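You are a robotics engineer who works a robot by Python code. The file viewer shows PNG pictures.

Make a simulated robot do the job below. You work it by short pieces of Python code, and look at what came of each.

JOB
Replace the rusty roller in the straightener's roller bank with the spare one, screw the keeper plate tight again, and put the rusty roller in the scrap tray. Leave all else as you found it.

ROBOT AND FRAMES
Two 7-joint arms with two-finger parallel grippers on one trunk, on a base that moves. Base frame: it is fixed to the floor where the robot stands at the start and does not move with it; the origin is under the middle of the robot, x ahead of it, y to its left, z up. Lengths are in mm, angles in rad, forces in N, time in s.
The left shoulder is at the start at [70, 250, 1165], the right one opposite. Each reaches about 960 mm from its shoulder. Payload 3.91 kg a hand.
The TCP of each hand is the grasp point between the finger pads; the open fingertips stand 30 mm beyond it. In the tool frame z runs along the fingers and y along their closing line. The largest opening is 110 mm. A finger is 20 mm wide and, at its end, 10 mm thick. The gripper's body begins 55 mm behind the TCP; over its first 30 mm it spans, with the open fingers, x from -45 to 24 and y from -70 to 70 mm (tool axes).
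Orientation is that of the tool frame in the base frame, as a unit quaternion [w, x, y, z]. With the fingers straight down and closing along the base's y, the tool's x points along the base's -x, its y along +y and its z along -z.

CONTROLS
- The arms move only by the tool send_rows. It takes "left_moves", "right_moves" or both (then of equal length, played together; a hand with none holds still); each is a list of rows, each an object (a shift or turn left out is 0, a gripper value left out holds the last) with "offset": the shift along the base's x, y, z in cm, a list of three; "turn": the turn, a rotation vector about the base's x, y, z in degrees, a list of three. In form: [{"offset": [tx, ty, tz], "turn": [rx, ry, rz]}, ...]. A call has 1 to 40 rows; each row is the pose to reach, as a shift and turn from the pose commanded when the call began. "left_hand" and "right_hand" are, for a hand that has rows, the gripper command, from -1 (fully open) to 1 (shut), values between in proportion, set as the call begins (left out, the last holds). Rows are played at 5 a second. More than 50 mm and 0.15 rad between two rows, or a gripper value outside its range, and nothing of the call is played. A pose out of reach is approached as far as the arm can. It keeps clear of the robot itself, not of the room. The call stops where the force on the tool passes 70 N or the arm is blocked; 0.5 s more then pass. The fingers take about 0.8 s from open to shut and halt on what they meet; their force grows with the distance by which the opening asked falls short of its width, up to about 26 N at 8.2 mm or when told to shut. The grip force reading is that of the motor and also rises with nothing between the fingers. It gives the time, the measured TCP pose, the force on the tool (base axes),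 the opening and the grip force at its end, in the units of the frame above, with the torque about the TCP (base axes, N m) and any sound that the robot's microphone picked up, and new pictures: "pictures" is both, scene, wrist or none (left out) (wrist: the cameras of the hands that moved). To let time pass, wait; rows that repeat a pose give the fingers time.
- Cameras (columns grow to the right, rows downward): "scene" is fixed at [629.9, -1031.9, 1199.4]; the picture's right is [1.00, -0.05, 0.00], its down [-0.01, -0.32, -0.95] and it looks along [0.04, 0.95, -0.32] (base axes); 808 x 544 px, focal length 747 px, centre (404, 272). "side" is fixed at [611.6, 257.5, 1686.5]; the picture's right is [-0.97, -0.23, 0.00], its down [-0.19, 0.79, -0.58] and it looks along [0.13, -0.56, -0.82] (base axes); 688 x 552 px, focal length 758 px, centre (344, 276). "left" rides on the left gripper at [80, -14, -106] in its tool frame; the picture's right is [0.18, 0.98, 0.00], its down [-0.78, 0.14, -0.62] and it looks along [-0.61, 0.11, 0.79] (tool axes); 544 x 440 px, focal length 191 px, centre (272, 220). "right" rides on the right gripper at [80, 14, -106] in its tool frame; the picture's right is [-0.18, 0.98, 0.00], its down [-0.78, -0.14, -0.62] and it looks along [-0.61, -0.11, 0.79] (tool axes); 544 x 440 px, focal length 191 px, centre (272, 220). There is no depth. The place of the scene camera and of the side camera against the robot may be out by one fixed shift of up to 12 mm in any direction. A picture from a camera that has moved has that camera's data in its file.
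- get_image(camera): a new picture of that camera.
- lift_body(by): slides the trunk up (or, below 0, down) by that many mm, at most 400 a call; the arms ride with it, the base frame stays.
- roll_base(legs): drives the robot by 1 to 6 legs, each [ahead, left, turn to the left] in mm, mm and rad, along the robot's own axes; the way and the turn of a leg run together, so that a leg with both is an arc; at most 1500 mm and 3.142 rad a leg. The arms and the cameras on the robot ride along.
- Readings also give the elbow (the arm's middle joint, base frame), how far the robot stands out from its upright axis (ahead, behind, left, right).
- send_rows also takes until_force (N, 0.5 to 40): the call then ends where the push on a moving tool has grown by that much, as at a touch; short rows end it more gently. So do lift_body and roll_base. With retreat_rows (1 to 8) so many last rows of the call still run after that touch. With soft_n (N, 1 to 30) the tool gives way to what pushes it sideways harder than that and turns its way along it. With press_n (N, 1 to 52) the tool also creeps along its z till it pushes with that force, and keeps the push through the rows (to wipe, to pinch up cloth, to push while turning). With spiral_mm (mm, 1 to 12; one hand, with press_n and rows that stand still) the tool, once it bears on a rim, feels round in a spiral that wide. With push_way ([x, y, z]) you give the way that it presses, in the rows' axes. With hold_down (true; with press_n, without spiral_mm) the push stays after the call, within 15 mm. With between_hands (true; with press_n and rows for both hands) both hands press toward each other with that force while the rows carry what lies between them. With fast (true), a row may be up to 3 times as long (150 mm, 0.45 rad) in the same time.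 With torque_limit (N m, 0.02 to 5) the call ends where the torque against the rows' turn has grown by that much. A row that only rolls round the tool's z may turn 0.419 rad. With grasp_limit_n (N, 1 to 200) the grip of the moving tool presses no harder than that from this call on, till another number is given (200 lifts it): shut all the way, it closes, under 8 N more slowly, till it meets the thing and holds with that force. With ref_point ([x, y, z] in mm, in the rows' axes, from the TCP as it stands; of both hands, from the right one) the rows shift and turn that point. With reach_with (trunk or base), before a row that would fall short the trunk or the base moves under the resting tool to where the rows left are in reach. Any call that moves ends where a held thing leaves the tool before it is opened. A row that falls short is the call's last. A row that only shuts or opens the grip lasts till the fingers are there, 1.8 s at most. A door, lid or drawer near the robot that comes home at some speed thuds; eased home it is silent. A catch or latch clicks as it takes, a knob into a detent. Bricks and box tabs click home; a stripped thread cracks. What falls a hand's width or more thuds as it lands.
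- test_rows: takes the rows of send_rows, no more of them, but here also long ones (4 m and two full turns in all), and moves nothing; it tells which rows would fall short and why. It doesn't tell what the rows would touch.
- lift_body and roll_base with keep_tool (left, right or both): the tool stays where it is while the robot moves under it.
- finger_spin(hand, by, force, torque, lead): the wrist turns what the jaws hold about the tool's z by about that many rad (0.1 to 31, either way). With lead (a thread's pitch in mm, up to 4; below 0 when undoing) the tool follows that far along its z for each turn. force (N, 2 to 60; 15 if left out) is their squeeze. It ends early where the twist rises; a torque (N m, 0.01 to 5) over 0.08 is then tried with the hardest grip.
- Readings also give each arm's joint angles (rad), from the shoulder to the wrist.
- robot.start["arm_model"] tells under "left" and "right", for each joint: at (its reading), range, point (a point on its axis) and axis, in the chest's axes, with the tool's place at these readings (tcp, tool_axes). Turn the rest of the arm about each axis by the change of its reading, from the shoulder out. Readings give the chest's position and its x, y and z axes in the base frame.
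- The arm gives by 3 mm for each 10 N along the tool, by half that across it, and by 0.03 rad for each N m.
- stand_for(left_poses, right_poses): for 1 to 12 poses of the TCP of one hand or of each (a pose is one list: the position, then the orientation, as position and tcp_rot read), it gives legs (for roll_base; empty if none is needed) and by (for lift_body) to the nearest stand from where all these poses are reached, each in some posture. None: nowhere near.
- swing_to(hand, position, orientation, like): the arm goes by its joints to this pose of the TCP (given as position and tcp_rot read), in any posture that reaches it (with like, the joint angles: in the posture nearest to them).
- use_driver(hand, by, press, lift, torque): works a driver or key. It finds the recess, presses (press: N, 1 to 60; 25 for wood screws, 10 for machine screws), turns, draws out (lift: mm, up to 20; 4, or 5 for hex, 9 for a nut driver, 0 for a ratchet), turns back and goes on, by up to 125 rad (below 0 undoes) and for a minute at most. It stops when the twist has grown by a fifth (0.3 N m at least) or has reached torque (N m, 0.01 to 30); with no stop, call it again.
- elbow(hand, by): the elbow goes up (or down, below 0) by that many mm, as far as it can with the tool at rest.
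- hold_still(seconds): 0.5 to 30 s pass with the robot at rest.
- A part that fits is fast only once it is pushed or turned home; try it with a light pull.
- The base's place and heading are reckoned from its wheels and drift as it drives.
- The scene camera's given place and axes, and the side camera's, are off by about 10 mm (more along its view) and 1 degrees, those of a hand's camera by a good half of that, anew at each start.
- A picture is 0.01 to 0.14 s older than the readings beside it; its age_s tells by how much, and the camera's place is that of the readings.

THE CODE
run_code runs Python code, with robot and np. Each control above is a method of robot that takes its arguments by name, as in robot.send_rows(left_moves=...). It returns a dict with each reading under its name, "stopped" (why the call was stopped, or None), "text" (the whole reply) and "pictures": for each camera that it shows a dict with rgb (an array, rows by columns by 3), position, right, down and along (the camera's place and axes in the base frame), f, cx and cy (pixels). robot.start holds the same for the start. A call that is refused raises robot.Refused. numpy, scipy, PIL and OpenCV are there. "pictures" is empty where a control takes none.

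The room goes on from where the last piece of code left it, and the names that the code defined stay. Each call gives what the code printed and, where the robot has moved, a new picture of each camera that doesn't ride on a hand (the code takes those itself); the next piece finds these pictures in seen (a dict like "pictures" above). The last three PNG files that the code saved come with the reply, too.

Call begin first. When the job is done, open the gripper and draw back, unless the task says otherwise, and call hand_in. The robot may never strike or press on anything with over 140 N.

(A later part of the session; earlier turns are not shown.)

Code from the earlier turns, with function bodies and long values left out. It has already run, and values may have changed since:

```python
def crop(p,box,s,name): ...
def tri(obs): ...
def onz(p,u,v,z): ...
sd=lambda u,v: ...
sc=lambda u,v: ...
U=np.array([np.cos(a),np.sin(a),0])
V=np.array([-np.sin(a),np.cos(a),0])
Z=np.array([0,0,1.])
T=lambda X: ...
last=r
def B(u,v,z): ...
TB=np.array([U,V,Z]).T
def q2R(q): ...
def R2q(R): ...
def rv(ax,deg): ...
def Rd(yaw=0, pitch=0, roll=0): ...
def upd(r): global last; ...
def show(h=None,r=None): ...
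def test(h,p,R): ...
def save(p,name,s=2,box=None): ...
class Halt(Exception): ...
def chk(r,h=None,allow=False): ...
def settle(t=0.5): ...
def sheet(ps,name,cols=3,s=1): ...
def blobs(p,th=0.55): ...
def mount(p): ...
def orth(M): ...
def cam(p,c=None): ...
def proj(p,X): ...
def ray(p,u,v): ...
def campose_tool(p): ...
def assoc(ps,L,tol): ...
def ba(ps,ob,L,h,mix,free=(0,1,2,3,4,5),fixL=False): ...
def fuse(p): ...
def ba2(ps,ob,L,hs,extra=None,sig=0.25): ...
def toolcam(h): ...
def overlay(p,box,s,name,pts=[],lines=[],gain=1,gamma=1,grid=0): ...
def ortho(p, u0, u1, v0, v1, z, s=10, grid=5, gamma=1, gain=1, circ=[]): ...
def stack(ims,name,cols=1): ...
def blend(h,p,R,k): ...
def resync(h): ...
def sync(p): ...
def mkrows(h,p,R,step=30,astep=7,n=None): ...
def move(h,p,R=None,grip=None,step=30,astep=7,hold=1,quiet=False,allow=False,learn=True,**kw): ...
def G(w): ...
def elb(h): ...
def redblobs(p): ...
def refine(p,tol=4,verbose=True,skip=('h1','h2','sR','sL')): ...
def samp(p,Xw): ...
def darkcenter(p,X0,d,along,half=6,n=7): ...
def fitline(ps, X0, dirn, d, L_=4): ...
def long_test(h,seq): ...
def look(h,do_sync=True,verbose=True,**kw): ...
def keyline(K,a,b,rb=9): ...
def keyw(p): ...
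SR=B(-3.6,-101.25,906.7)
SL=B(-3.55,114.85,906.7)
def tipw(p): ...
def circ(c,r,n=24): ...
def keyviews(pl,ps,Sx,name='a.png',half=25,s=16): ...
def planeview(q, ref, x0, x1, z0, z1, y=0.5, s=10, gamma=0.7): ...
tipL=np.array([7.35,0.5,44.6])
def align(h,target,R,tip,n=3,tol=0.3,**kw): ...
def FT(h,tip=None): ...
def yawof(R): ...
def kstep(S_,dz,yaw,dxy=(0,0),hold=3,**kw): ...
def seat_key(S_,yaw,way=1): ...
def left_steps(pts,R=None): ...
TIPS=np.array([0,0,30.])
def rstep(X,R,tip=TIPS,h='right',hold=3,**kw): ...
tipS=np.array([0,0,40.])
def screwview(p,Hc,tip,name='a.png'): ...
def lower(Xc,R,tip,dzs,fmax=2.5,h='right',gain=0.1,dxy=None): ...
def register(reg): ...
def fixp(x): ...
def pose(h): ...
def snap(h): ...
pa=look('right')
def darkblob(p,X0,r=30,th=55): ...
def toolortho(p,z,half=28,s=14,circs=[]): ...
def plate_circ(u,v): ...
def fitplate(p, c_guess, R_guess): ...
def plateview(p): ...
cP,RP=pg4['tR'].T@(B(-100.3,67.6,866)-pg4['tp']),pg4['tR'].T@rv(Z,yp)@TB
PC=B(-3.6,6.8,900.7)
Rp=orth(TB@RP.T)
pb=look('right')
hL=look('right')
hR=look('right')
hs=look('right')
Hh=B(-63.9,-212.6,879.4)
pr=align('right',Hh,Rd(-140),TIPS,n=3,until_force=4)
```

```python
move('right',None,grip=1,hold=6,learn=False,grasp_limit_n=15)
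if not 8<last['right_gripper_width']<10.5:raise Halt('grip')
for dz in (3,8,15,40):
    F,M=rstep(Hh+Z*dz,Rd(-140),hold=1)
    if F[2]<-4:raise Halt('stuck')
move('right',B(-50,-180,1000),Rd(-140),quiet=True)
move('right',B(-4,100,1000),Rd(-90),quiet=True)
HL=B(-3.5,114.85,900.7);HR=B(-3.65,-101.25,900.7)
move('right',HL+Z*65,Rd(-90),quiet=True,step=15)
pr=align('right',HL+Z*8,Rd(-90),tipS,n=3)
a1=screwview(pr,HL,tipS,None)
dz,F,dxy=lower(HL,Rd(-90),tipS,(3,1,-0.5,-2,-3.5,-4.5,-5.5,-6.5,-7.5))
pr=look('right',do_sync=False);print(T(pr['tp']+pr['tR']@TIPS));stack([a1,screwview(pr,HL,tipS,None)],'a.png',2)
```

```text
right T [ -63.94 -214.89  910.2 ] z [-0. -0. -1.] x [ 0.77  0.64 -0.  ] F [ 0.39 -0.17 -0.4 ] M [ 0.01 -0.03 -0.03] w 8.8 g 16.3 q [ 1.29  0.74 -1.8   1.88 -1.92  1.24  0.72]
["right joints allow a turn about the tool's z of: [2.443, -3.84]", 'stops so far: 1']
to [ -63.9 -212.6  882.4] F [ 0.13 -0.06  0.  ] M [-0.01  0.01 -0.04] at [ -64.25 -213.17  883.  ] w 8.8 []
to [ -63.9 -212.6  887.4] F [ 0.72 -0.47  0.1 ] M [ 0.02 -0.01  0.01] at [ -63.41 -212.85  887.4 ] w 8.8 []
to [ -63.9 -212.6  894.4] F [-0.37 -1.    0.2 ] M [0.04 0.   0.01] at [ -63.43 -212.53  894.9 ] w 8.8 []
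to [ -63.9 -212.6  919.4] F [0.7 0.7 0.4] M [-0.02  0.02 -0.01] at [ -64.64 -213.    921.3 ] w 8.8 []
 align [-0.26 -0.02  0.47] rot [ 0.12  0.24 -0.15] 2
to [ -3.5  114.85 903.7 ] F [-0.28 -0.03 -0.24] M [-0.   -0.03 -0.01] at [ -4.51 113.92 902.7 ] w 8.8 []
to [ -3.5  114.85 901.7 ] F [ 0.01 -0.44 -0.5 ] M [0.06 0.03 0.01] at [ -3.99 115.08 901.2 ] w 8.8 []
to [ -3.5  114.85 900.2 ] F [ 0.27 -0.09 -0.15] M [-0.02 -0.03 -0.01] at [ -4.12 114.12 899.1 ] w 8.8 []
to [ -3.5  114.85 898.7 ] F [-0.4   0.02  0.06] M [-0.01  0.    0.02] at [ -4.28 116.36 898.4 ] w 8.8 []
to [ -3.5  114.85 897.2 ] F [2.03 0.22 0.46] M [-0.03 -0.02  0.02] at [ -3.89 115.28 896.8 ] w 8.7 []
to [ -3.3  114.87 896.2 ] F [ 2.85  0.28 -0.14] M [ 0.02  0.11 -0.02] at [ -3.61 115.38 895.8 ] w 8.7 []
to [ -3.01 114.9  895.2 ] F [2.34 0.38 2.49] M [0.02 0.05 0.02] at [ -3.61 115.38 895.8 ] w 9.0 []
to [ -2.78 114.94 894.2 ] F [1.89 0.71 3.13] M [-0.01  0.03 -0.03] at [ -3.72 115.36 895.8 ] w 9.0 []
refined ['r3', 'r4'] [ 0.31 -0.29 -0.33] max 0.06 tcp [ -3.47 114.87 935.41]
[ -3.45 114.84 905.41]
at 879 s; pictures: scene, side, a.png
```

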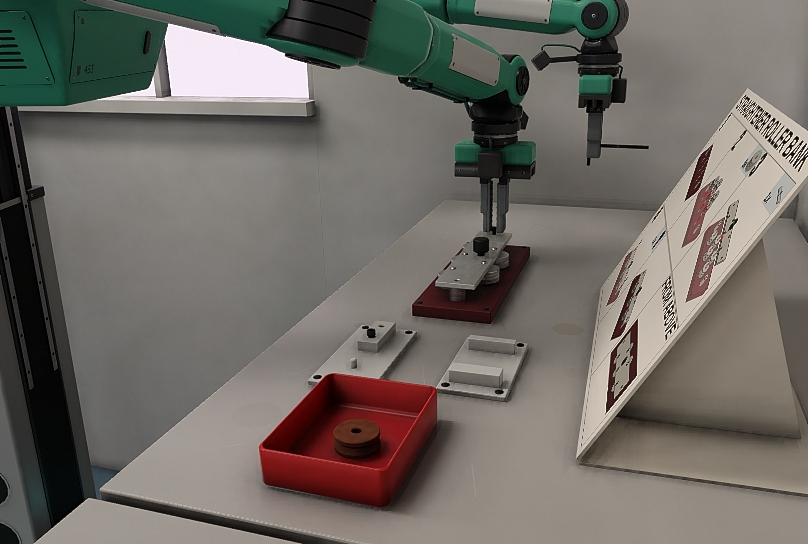

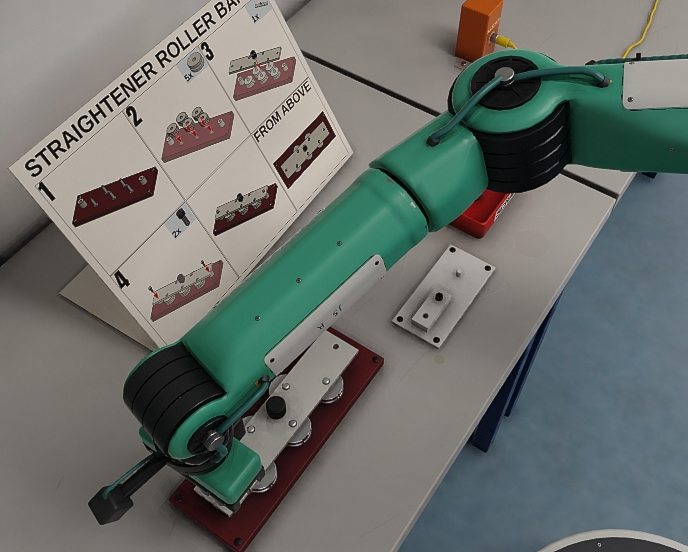

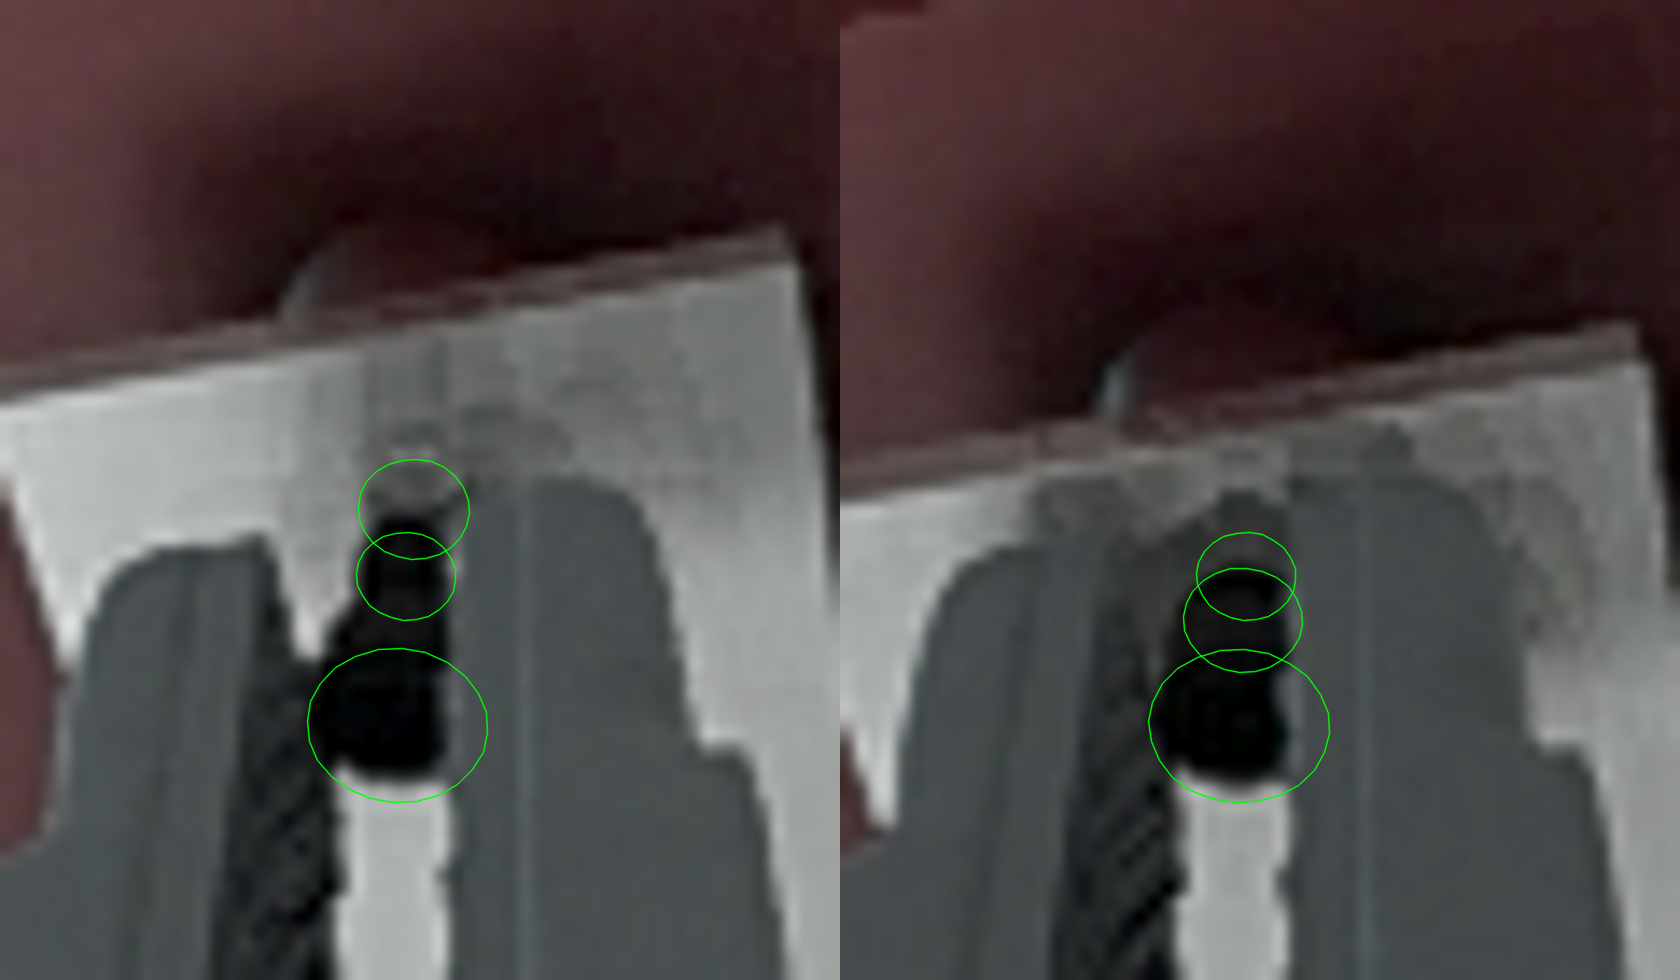

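```python
def start_thread(Hc,dz,dxy,y0=-90):
    for y in (-50,-10,20):
        F,M=rstep(Hc+Z*(dz+0.3)+U*dxy[0]+V*dxy[1],Rd(y),tipS,hold=2);dxy+=F[:2]*0.08
    for y in range(-10,-251,-40):
        F,M=rstep(Hc+Z*(dz+(y-20)/360)+U*dxy[0]+V*dxy[1],Rd(y),tipS,hold=2);dxy+=F[:2]*0.08
        if abs(M[2])>0.1:raise Halt('torque')
    z=dz+(y-20)/360
    for up in (1.5,2.5,3.5):
        F,M=rstep(Hc+Z*(z+up)+U*dxy[0]+V*dxy[1],Rd(y),tipS)
        if F[2]<-1.5:break
    caught=F[2]<-1.5
    rstep(Hc+Z*(z+1)+U*dxy[0]+V*dxy[1],Rd(y),tipS)
    return caught
print(start_thread(HL,dz,dxy))
pr=look('right',do_sync=False);print(T(pr['tp']+pr['tR']@TIPS))
```

```text
to [ -2.59 115.01 894.5 ] F [-0.57 -0.39  0.9 ] M [-0.01  0.02  0.05] at [ -3.28 116.11 894.2 ] w 8.9 []
to [ -2.63 114.98 894.5 ] F [1.21 0.52 0.61] M [-0.04  0.04  0.03] at [ -3.43 115.99 894.2 ] w 9.6 []
to [ -2.54 115.02 894.5 ] F [-0.3  -1.41  2.56] M [-0.01 -0.01  0.  ] at [ -3.55 115.78 894.1 ] w 8.8 []
to [ -2.56 114.91 894.12] F [-0.2  -0.94  2.94] M [ 0.02 -0.01  0.01] at [ -3.48 115.96 893.9 ] w 8.8 []
to [ -2.58 114.83 894.01] F [-1.47 -0.3   0.95] M [ 0.01  0.   -0.03] at [ -3.35 116.13 893.8 ] w 8.8 []
to [ -2.69 114.81 893.89] F [-1.75 -0.1   0.07] M [-0.04 -0.06  0.  ] at [ -2.42 115.66 893.7 ] w 8.8 []
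to [ -2.83 114.8  893.78] F [2.38 1.46 0.52] M [-0.04  0.1   0.02] at [ -2.27 115.46 893.6 ] w 8.8 []
to [ -2.64 114.92 893.67] F [3.23 0.44 1.35] M [0.02 0.06 0.01] at [ -2.19 115.38 893.5 ] w 8.8 []
to [ -2.39 114.95 893.56] F [-1.04 -0.31  0.91] M [ 0.   -0.05 -0.03] at [ -2.25 115.14 893.3 ] w 8.8 []
to [ -2.47 114.93 893.45] F [2.09 0.88 0.86] M [-0.04  0.01  0.03] at [ -2.48 115.02 893.2 ] w 8.8 []
to [ -2.3  115.   894.95] F [ 2.73  1.13 -1.46] M [-0.01  0.06  0.  ] at [ -2.48 115.02 893.2 ] w 8.8 []
to [ -2.3  115.   895.95] F [ 2.38 -0.52 -3.3 ] M [0.03 0.05 0.  ] at [ -2.55 115.04 893.3 ] w 8.8 []
to [ -2.3  115.   894.45] F [ 0.   -1.93 -1.85] M [0.   0.   0.01] at [ -2.38 115.05 893.3 ] w 8.8 []
True
refined ['r3', 'r4'] [-0.08 -0.11  0.39] max 0.07 tcp [ -3.45 115.   933.23]
[ -3.64 114.78 903.24]
at 899 s; pictures: scene, side
```

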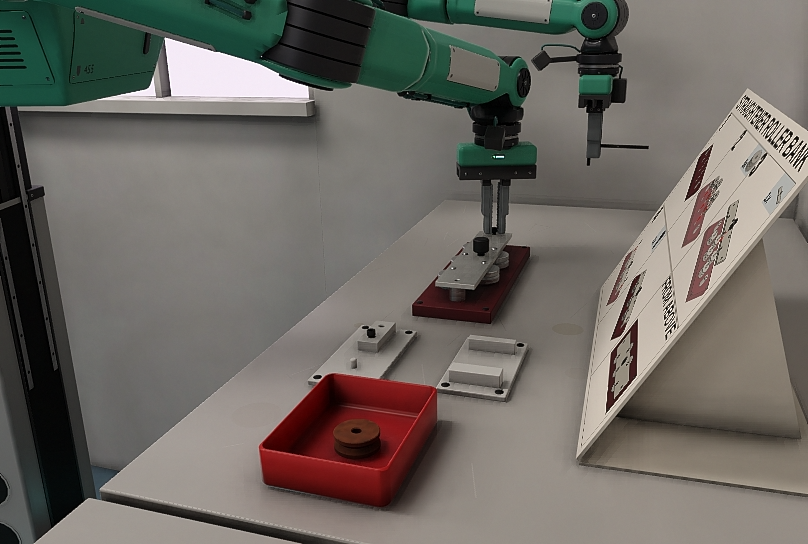

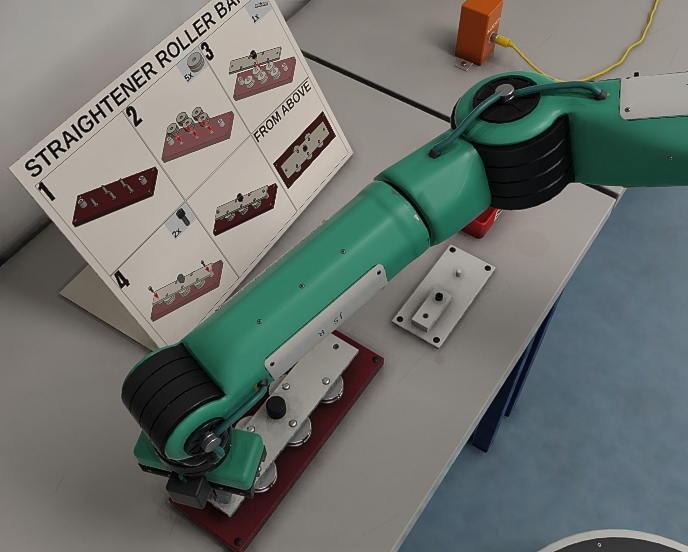

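```python
move('right',None,grip=G(18),hold=4,learn=False,quiet=True,grasp_limit_n=200)
move('right',SL+Z*(30+0),Rd(-250),quiet=True,learn=False)
move('right',SL+Z*(30+0),Rd(-130),quiet=True,learn=False)
pr=align('right',B(-3.55,114.85,906.0),Rd(-130),TIPS)
a1=overlay(pr,(235,160,295,220),14,None,lines=[proj(cam(pr),circ(SL+4.2*Z,5))],gamma=.7)
r=upd(robot.finger_spin(hand='right',by=18.8,force=12,lead=1));resync('right');show('right');chk(r,allow=True)
pr=look('right');print(T(pr['tp']+pr['tR']@TIPS))
stack([a1,overlay(pr,(235,160,295,220),14,None,lines=[proj(cam(pr),circ(SL+1.2*Z,5))],gamma=.7)],'a.png',2)
```

```text
align [-1.54 -1.23 -0.8 ] rot [-0.4  -0.04 -0.05] 2
 align [0.19 0.83 0.78] rot [-0.05  0.15  0.46] 2
 align [-0.1   0.15  0.26] rot [ 0.05 -0.32 -0.02] 2
right T [ -2.88 112.97 932.9 ] z [-0.    0.01 -1.  ] x [0.63 0.78 0.01] F [-0.7   0.16  0.2 ] M [ 0.04 -0.   -0.02] w 15.5 g 0.0 q [ 1.32 -0.09 -1.73  1.   -1.71  1.31  0.43]
['stops so far: 1', 'fingers rolled: 18.797', 'strokes: 8']
refined ['r3', 'r4'] [0.7  0.12 0.07] max 0.04 tcp [ -3.34 114.78 932.68]
[ -3.36 115.06 902.68]
at 969 s; pictures: scene, side, a.png
```

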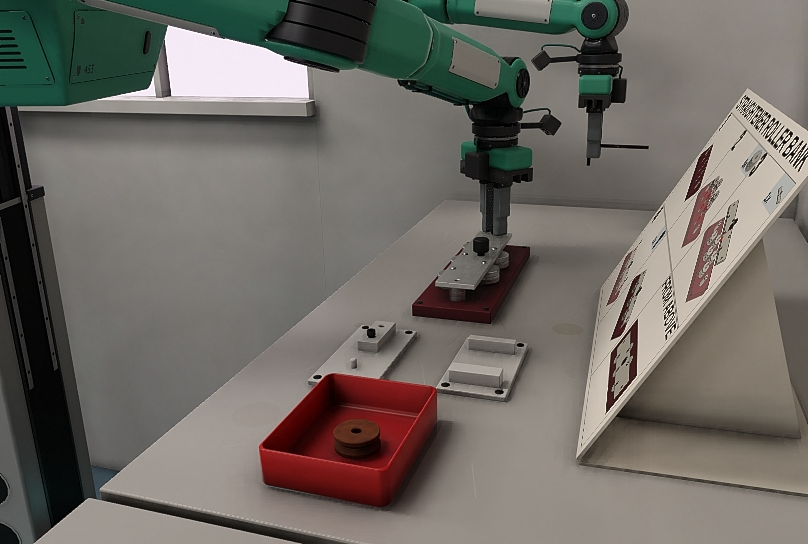

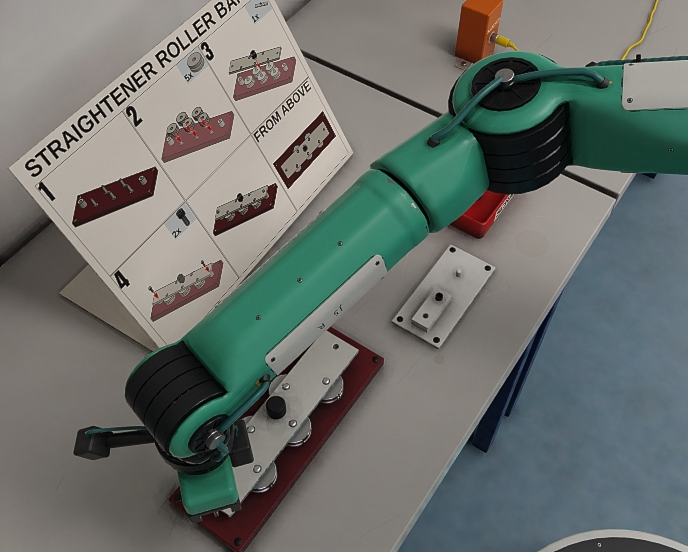

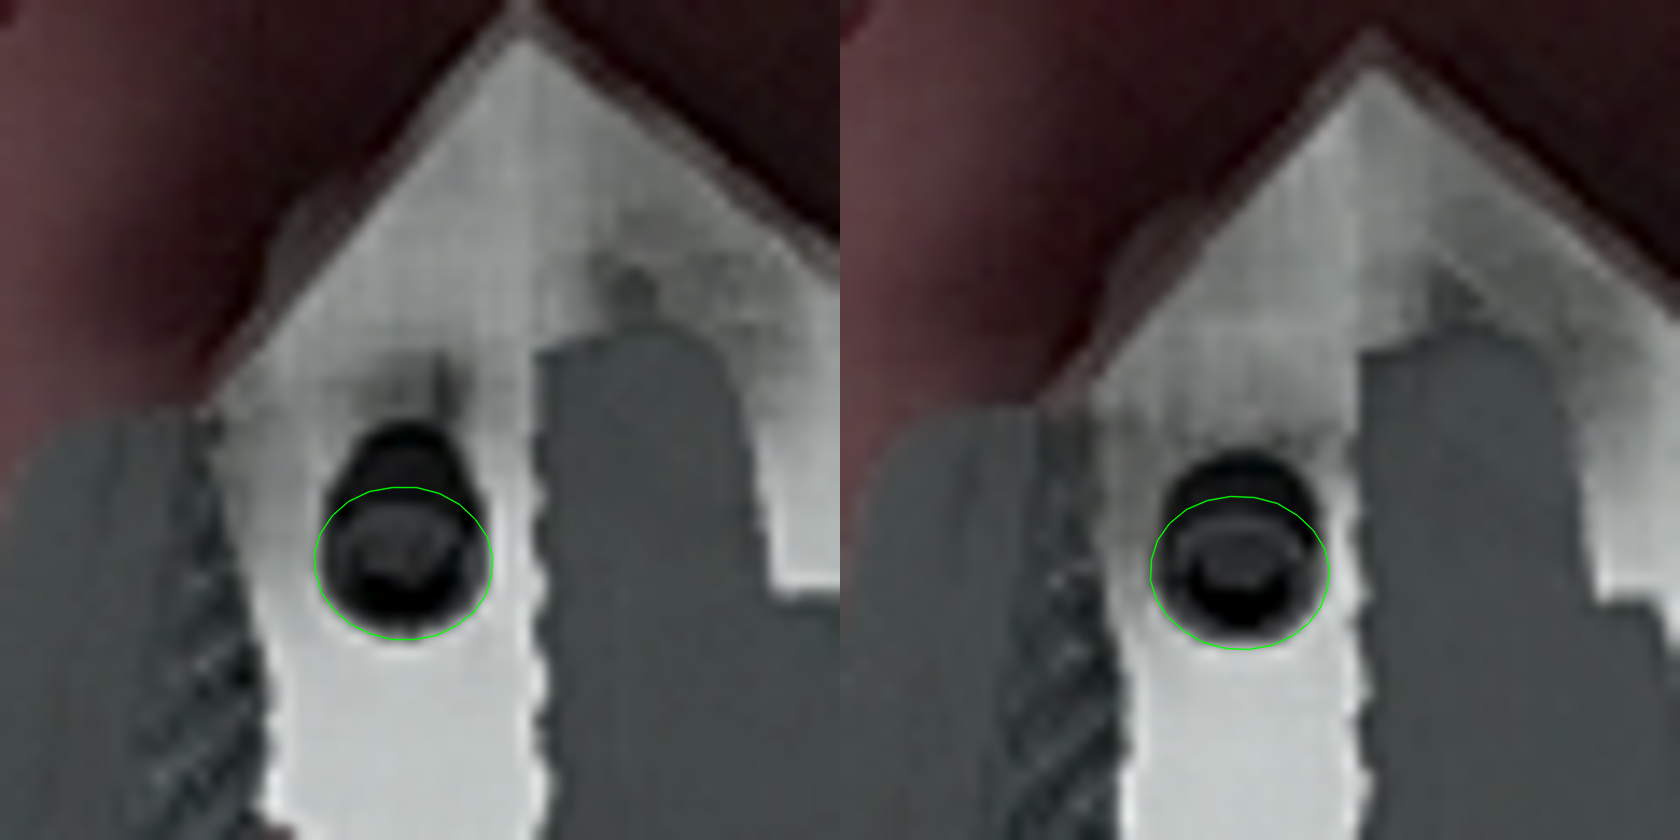

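```python
move('right',SL+Z*90,Rd(-130),quiet=True,step=15,grip=G(20))
Hh=B(-64.3,-244.0,879.4)
move('right',B(-50,-200,990),Rd(-152),quiet=True)
move('right',Hh+Z*50,Rd(-152),quiet=True)
pr=align('right',Hh+Z*10,Rd(-152),TIPS,n=2)
pr=align('right',Hh,Rd(-152),TIPS,n=3,until_force=4)
overlay(pr,(220,130,320,230),9,'a.png',lines=[proj(cam(pr),circ(Hh+Z*6.6,5))],gamma=.7);
```

```text
align [ 1.44 -0.67  0.39] rot [ 0.19 -0.25 -0.05] 6
 align [ 0.29 -0.33  0.57] rot [0.03 0.31 0.47] 6
 align [ 0.09  0.38 -0.53] rot [-0.28 -0.21 -0.09] 6
 align [ 0.02 -0.68 -0.12] rot [ 0.22 -0.05 -0.11] 6
 align [-0.39  0.61  0.06] rot [ 0.24 -0.07 -0.08] 6
at 982 s; pictures: scene, side, a.png
```

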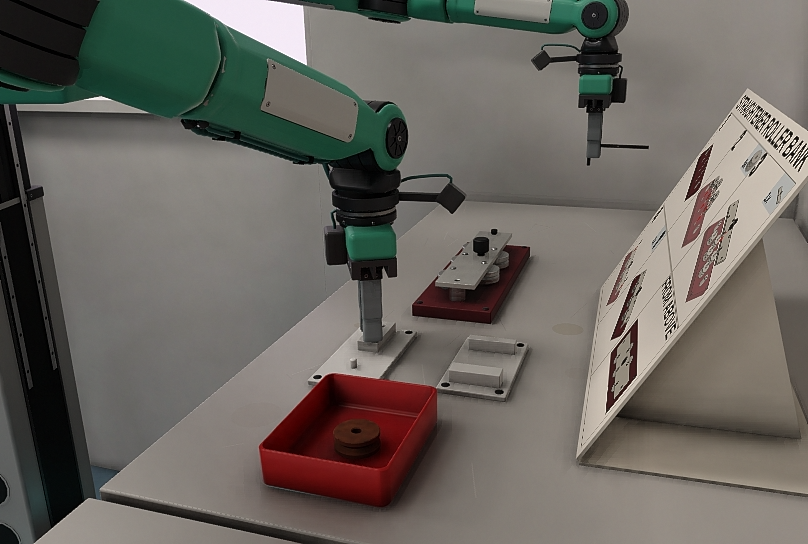

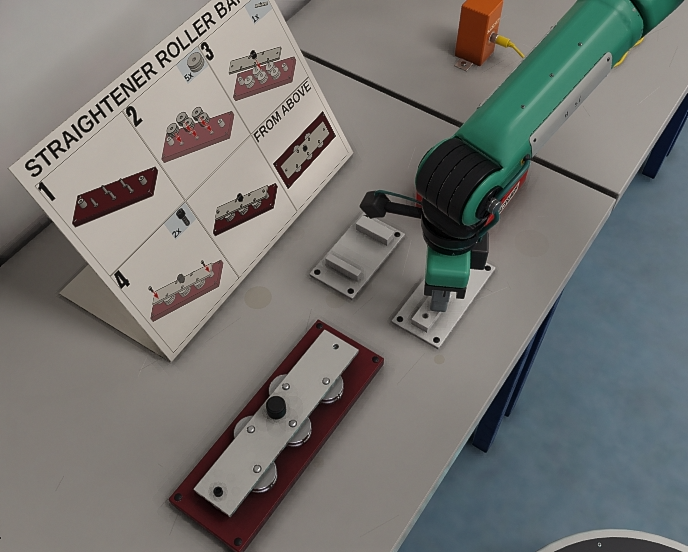

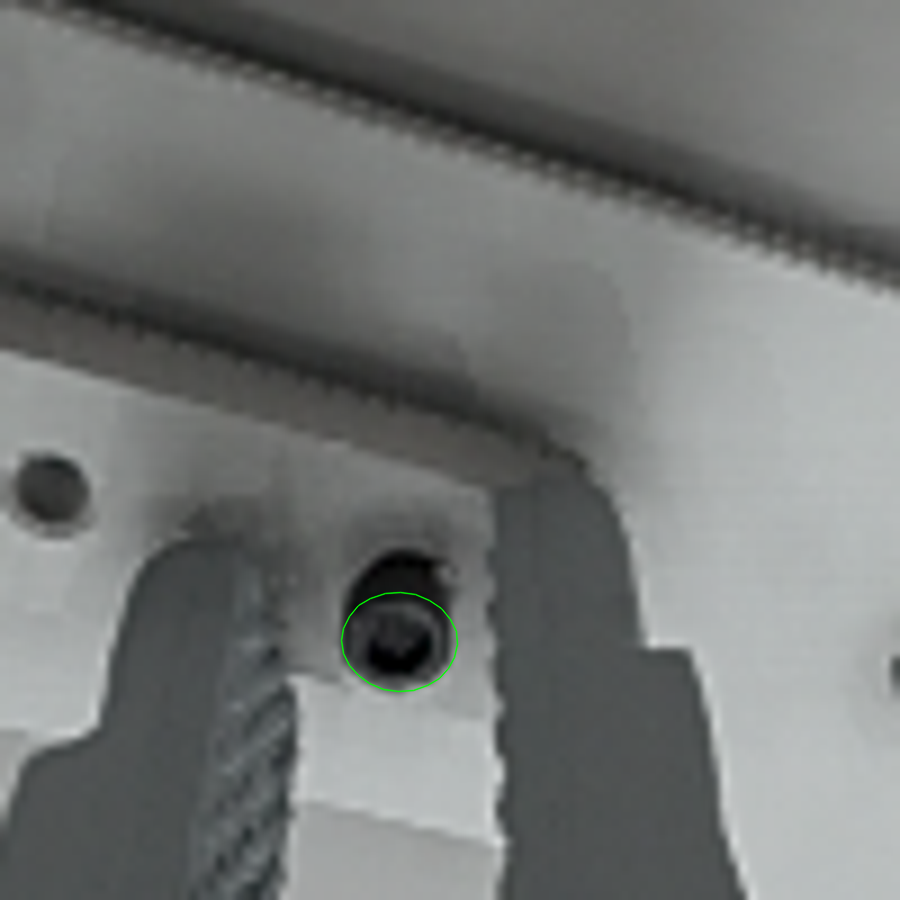

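```python
move('right',None,grip=1,hold=6,learn=False,grasp_limit_n=15)
if not 8<last['right_gripper_width']<10.5:raise Halt('grip')
for dz in (3,8,15,40):
    F,M=rstep(Hh+Z*dz,Rd(-152),hold=1)
    if F[2]<-4:raise Halt('stuck')
move('right',B(-50,-200,985),Rd(-130),quiet=True)
move('right',HR+Z*75,Rd(-90),quiet=True,step=20)
pr=align('right',HR+Z*8,Rd(-90),tipS,n=3)
a1=screwview(pr,HR,tipS,None)
dz,F,dxy=lower(HR,Rd(-90),tipS,(3,1,-0.5,-2,-3.5,-4.5,-5.5,-6.5,-7.5))
pr=look('right',do_sync=False);print(T(pr['tp']+pr['tR']@TIPS));stack([a1,screwview(pr,HR,tipS,None)],'a.png',2)
```

```text
right T [ -65.77 -245.26  910.4 ] z [ 0.  0. -1.] x [0.89 0.46 0.  ] F [-0.93  0.18  2.2 ] M [ 0.01 -0.02  0.02] w 8.7 g 15.2 q [ 1.27  0.81 -1.8   1.9  -1.93  1.22  0.89]
["right joints allow a turn about the tool's z of: [2.269, -4.014]", 'stops so far: 1']
to [ -64.3 -244.   882.4] F [ 1.84 -0.04 -0.4 ] M [-0.02 -0.06  0.  ] at [ -64.58 -242.91  881.6 ] w 8.7 []
to [ -64.3 -244.   887.4] F [ 2.28  0.77 -0.2 ] M [-0.02 -0.03  0.  ] at [ -66.77 -244.72  887.1 ] w 8.7 []
to [ -64.3 -244.   894.4] F [ 0.24  1.06 -0.5 ] M [-0.01  0.    0.01] at [ -65.23 -244.17  892.5 ] w 8.7 []
to [ -64.3 -244.   919.4] F [-0.59 -0.98 -0.2 ] M [ 0.02 -0.01 -0.01] at [ -64.94 -244.38  918.4 ] w 8.7 []
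 align [-0.11  0.03  0.55] rot [-0.25 -0.46 -0.2 ] 5
to [  -3.65 -101.25  903.7 ] F [-0.2  -0.03 -0.41] M [ 0.01 -0.04  0.02] at [ -3.65 -99.83 903.1 ] w 8.7 []
to [  -3.65 -101.25  901.7 ] F [-0.06 -0.47 -0.08] M [ 0.03  0.05 -0.02] at [  -2.73 -100.72  901.4 ] w 8.7 []
to [  -3.65 -101.25  900.2 ] F [-0.18  0.09 -0.25] M [-0.04  0.04 -0.01] at [  -3.58 -100.73  899.2 ] w 8.7 []
to [  -3.65 -101.25  898.7 ] F [ 0.13  0.13 -0.02] M [0.   0.02 0.01] at [  -2.68 -100.27  897.4 ] w 8.7 []
to [  -3.65 -101.25  897.2 ] F [-0.78 -0.41 -0.38] M [-0.05 -0.03  0.01] at [  -2.69 -101.11  896.1 ] w 8.7 []
to [  -3.73 -101.29  896.2 ] F [-0.47 -1.37  2.51] M [ 0.01 -0.01 -0.02] at [  -2.64 -101.22  896.1 ] w 8.7 []
refined ['kb2', 'kb3', 'sb2', 'r2'] [-0.83 -0.03 -0.05] max 0.07 tcp [  -3.49 -101.13  935.84]
[  -3.58 -101.17  905.84]
at 997 s; pictures: scene, side, a.png
```

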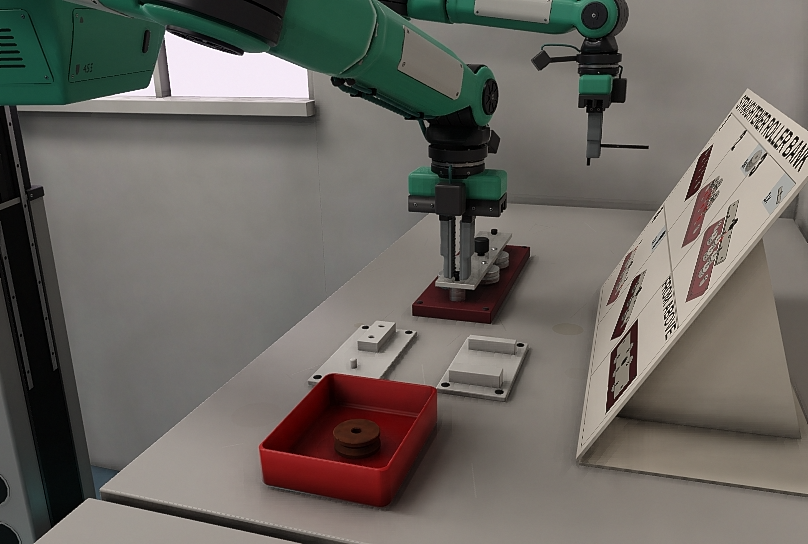

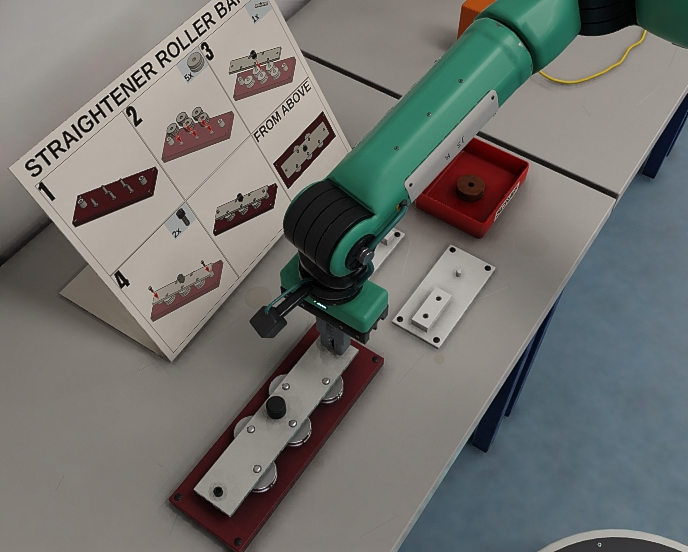

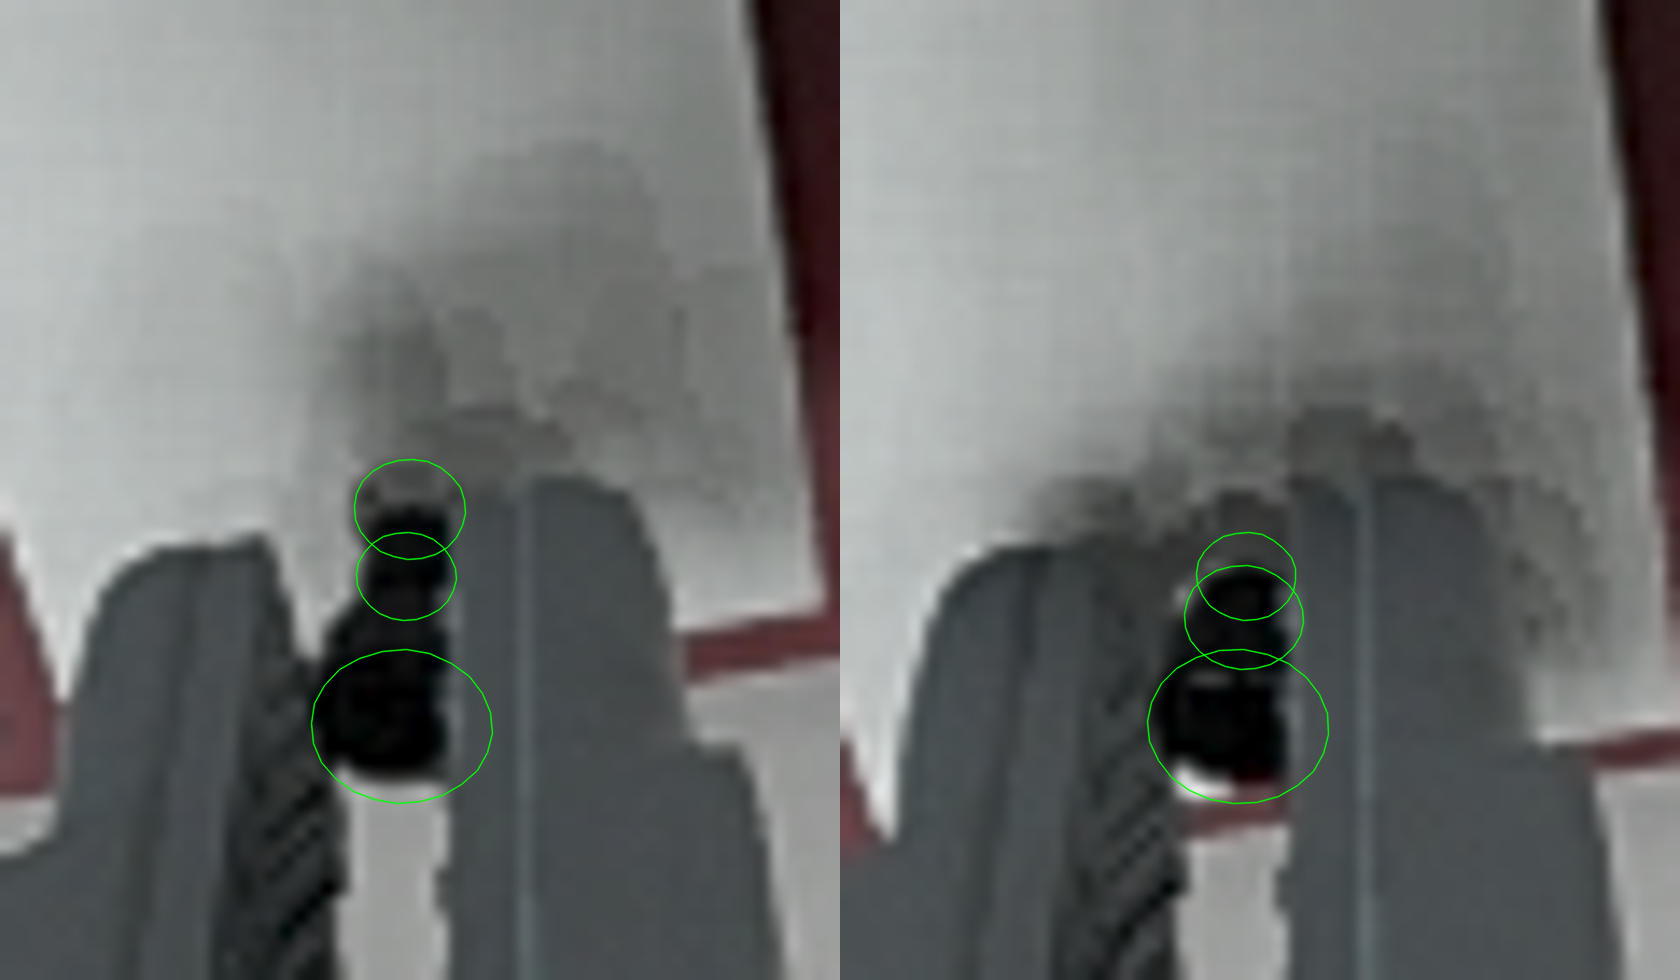

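```python
ok=start_thread(HR,dz-0.5,dxy);print(ok)
pr=look('right',do_sync=False);print(T(pr['tp']+pr['tR']@TIPS))
if ok:
    move('right',None,grip=G(18),hold=4,learn=False,quiet=True,grasp_limit_n=200)
    move('right',SR+Z*(30+0),Rd(-250),quiet=True,learn=False)
    move('right',SR+Z*(30+0),Rd(-130),quiet=True,learn=False)
    pr=align('right',B(-3.6,-101.25,906.0),Rd(-130),TIPS)
    a1=overlay(pr,(235,160,295,220),14,None,lines=[proj(cam(pr),circ(SR+4.2*Z,5))],gamma=.7)
    r=upd(robot.finger_spin(hand='right',by=18.8,force=12,lead=1));resync('right');show('right');chk(r,allow=True)
    pr=look('right');print(T(pr['tp']+pr['tR']@TIPS))
    stack([a1,overlay(pr,(235,160,295,220),14,None,lines=[proj(cam(pr),circ(SR+1.2*Z,5))],gamma=.7)],'a.png',2)
```

```text
to [  -3.77 -101.43  896.  ] F [-1.08 -0.23  0.13] M [-0.01 -0.05  0.  ] at [  -3.27 -100.7   896.  ] w 9.0 []
to [  -3.86 -101.45  896.  ] F [ 0.54 -0.22 -0.89] M [ 0.04 -0.04  0.02] at [  -4.17 -100.12  895.1 ] w 9.0 []
to [  -3.82 -101.46  896.  ] F [-0.23 -1.25  0.87] M [0.02 0.   0.01] at [  -3.48 -100.43  895.  ] w 8.8 []
to [  -3.84 -101.56  895.62] F [-0.79 -0.68  0.22] M [ 0.01 -0.04  0.05] at [  -3.59 -100.22  894.9 ] w 8.8 []
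to [  -3.9  -101.62  895.51] F [ 0.09 -0.15  0.19] M [ 0.   -0.01  0.01] at [  -3.8  -100.82  894.7 ] w 8.8 []
to [  -3.89 -101.63  895.39] F [ 2.34 -0.52  1.9 ] M [-0.01  0.01  0.03] at [  -3.73 -100.66  894.6 ] w 8.8 []
to [  -3.7  -101.67  895.28] F [ 0.83 -0.51  2.37] M [ 0.01  0.01 -0.02] at [  -3.56 -100.64  894.4 ] w 8.8 []
to [  -3.64 -101.71  895.17] F [-0.01 -0.38  2.29] M [ 0.02 -0.    0.01] at [  -3.39 -100.77  894.2 ] w 8.8 []
to [  -3.64 -101.74  895.06] F [ 0.25 -0.91  3.54] M [0.01 0.01 0.  ] at [  -3.04 -100.54  895.1 ] w 8.8 []
to [  -3.62 -101.82  894.95] F [ 0.23 -0.36  2.93] M [ 0.02 -0.03  0.  ] at [  -3.28 -100.62  895.  ] w 8.8 []
to [  -3.6  -101.84  896.45] F [ 0.12 -0.04 -2.05] M [ 0.02  0.02 -0.05] at [  -3.21 -100.66  895.  ] w 8.8 []
to [  -3.6  -101.84  895.95] F [-0.62 -0.79 -2.88] M [-0.01 -0.02  0.01] at [  -3.21 -100.66  895.  ] w 8.8 []
True
refined ['kb2', 'kb3', 'sb2', 'sb3', 'r1', 'r2'] [ 0.32 -0.57  0.01] max 0.3 tcp [  -3.78 -101.36  934.74]
[  -3.7  -101.47  904.74]
 align [-0.32  0.64 -0.46] rot [0.12 0.23 0.27] 4
 align [ 0.17 -0.15 -0.5 ] rot [0.1  0.23 0.25] 4
right T [  -2.94 -102.57  932.9 ] z [ 0.01  0.01 -1.  ] x [0.62 0.79 0.02] F [-0.7   0.16  0.6 ] M [ 0.01 -0.02  0.01] w 15.5 g 0.1 q [ 1.16  0.47 -1.51  1.58 -1.95  1.44  0.42]
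['stops so far: 1', 'fingers rolled: 18.797', 'strokes: 8']
refined ['kb2', 'kb3', 'sb3', 'r2'] [0.36 0.17 0.55] max 0.12 tcp [  -3.47 -101.17  933.2 ]
[  -3.16 -100.81  903.21]
at 1086 s; pictures: scene, side, a.png
```

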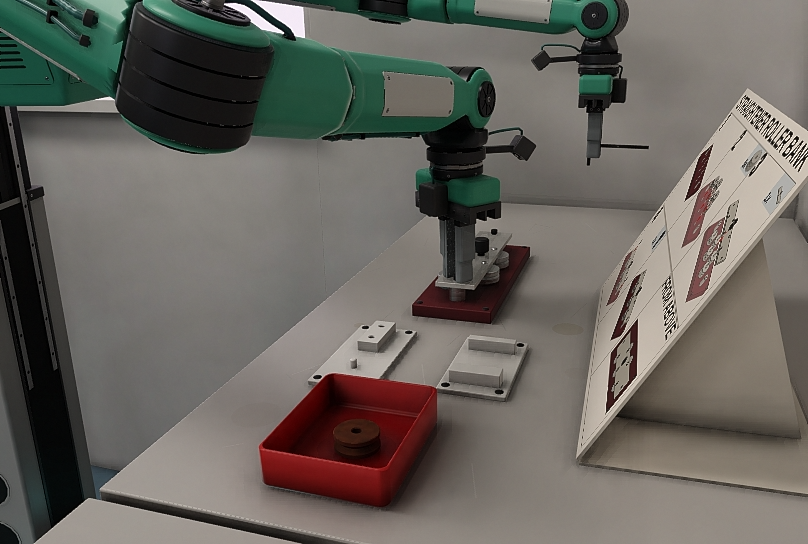

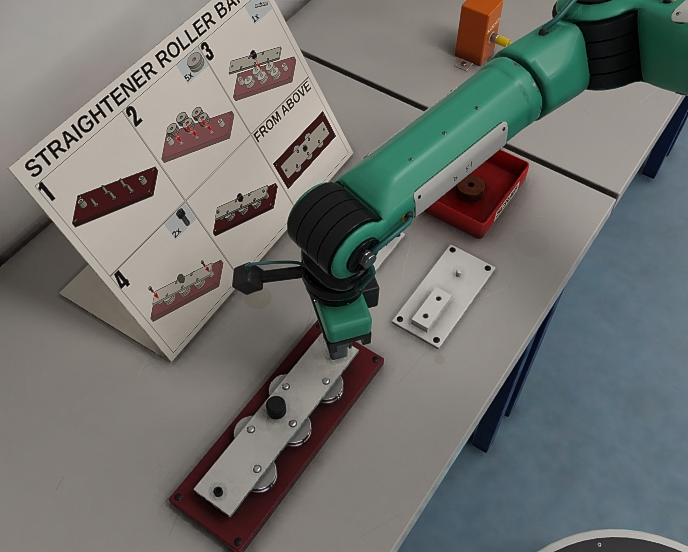

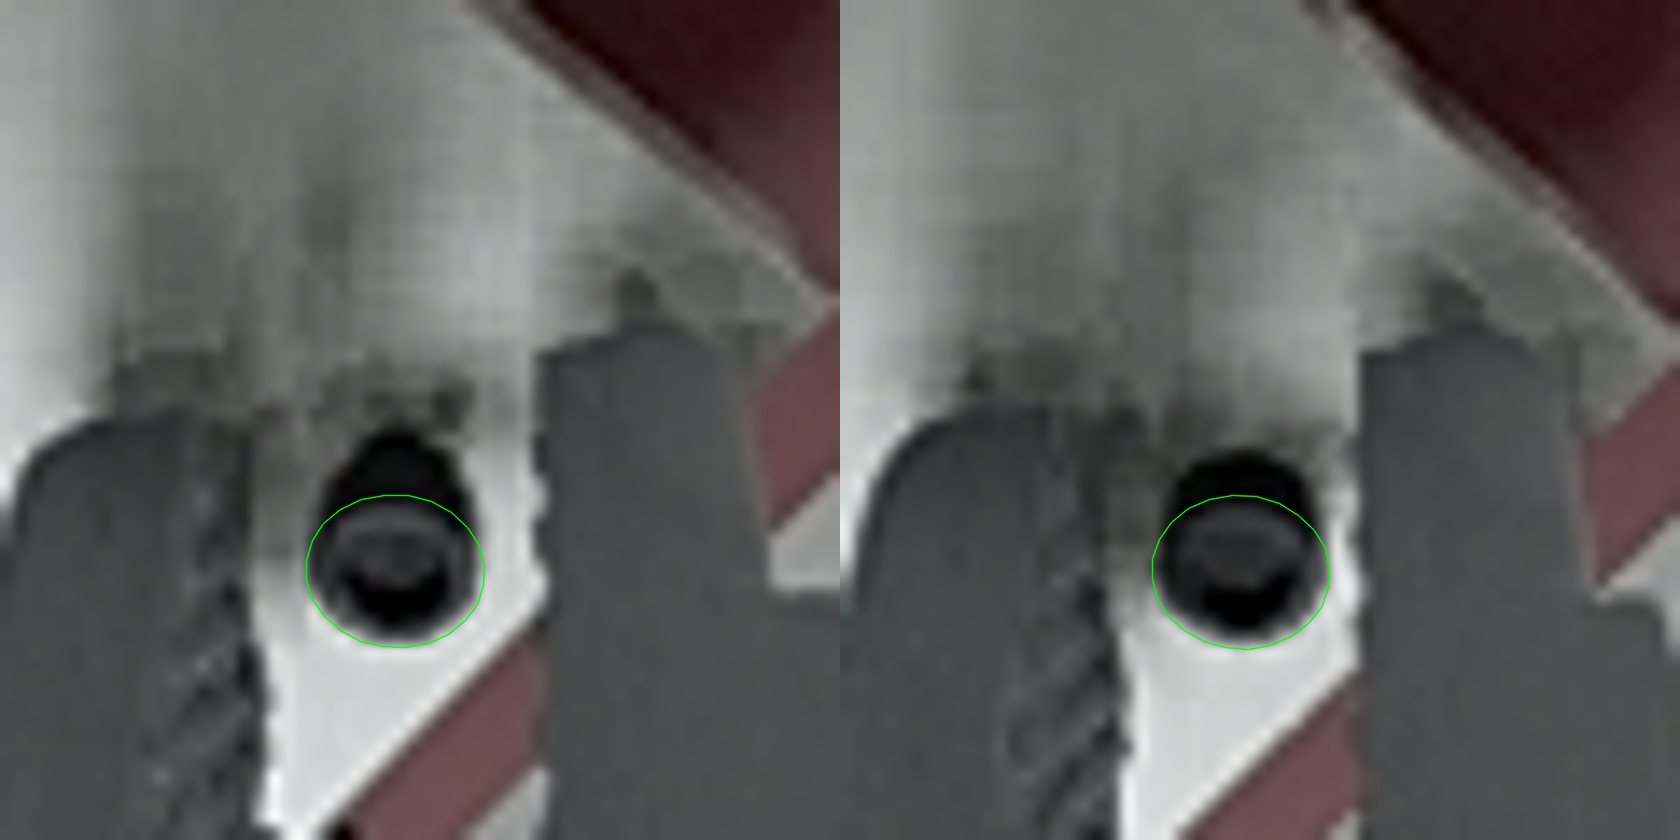

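```python
move('right',SR+Z*90,Rd(-130),quiet=True,step=15)
move('right',B(30,-320,1000),Rd(-60),quiet=True)
move('right',B(30,-320,1000),Rd(0),grip=1,quiet=True)
resync('left')
left_steps([(95,250,1020),(60,180,1020),(30,100,1020),(10,0,1020),(4,-100,1010)],Rd(0))
move('left',SR+Z*15-Rd()@tipL,Rd(),quiet=True,step=15)
pl=align('left',SR+Z*6,Rd(0),tipL,n=2)
move('right',B(55,-225,935),Rd(0,0,35),step=20,until_force=5,quiet=True)
pl=look('left');pr=look('right')
stack([planeview(pr,pl,-95,25,0,62,s=12)],'a.png');print(pl['tR'].T@(SR-pl['tp']))
move('right',B(40,-340,1010),Rd(0),quiet=True)
```

```text
(95, 250, 1020) [-260.36  360.43 1256.9 ]
(60, 180, 1020) [-262.66  363.09 1251.7 ]
(30, 100, 1020) [-247.79  344.16 1247.1 ]
(10, 0, 1020) [-222.86  291.49 1242.1 ]
(4, -100, 1010) [-198.39  210.16 1230.6 ]
 align [ 0.27 -0.86 -0.98] rot [ 0.05 -0.08 -0.11] 7
 align [0.6  1.2  0.03] rot [-0.26  0.21  0.14] 7
refined ['kb1', 'kb2', 'kb3', 'sb2', 'sb3', 'r1', 'r2'] [-0.16  0.14 -0.15] max 0.13 tcp [   4.53 -100.39  957.37]
refined ['kb1', 'kb3', 'sb3', 'r1', 'r2'] [-0.15 -0.16  0.04] max 0.1 tcp [  55.96 -225.52  933.43]
[ 7.95 -0.65 50.7 ]
at 1111 s; pictures: scene, side, a.png
```

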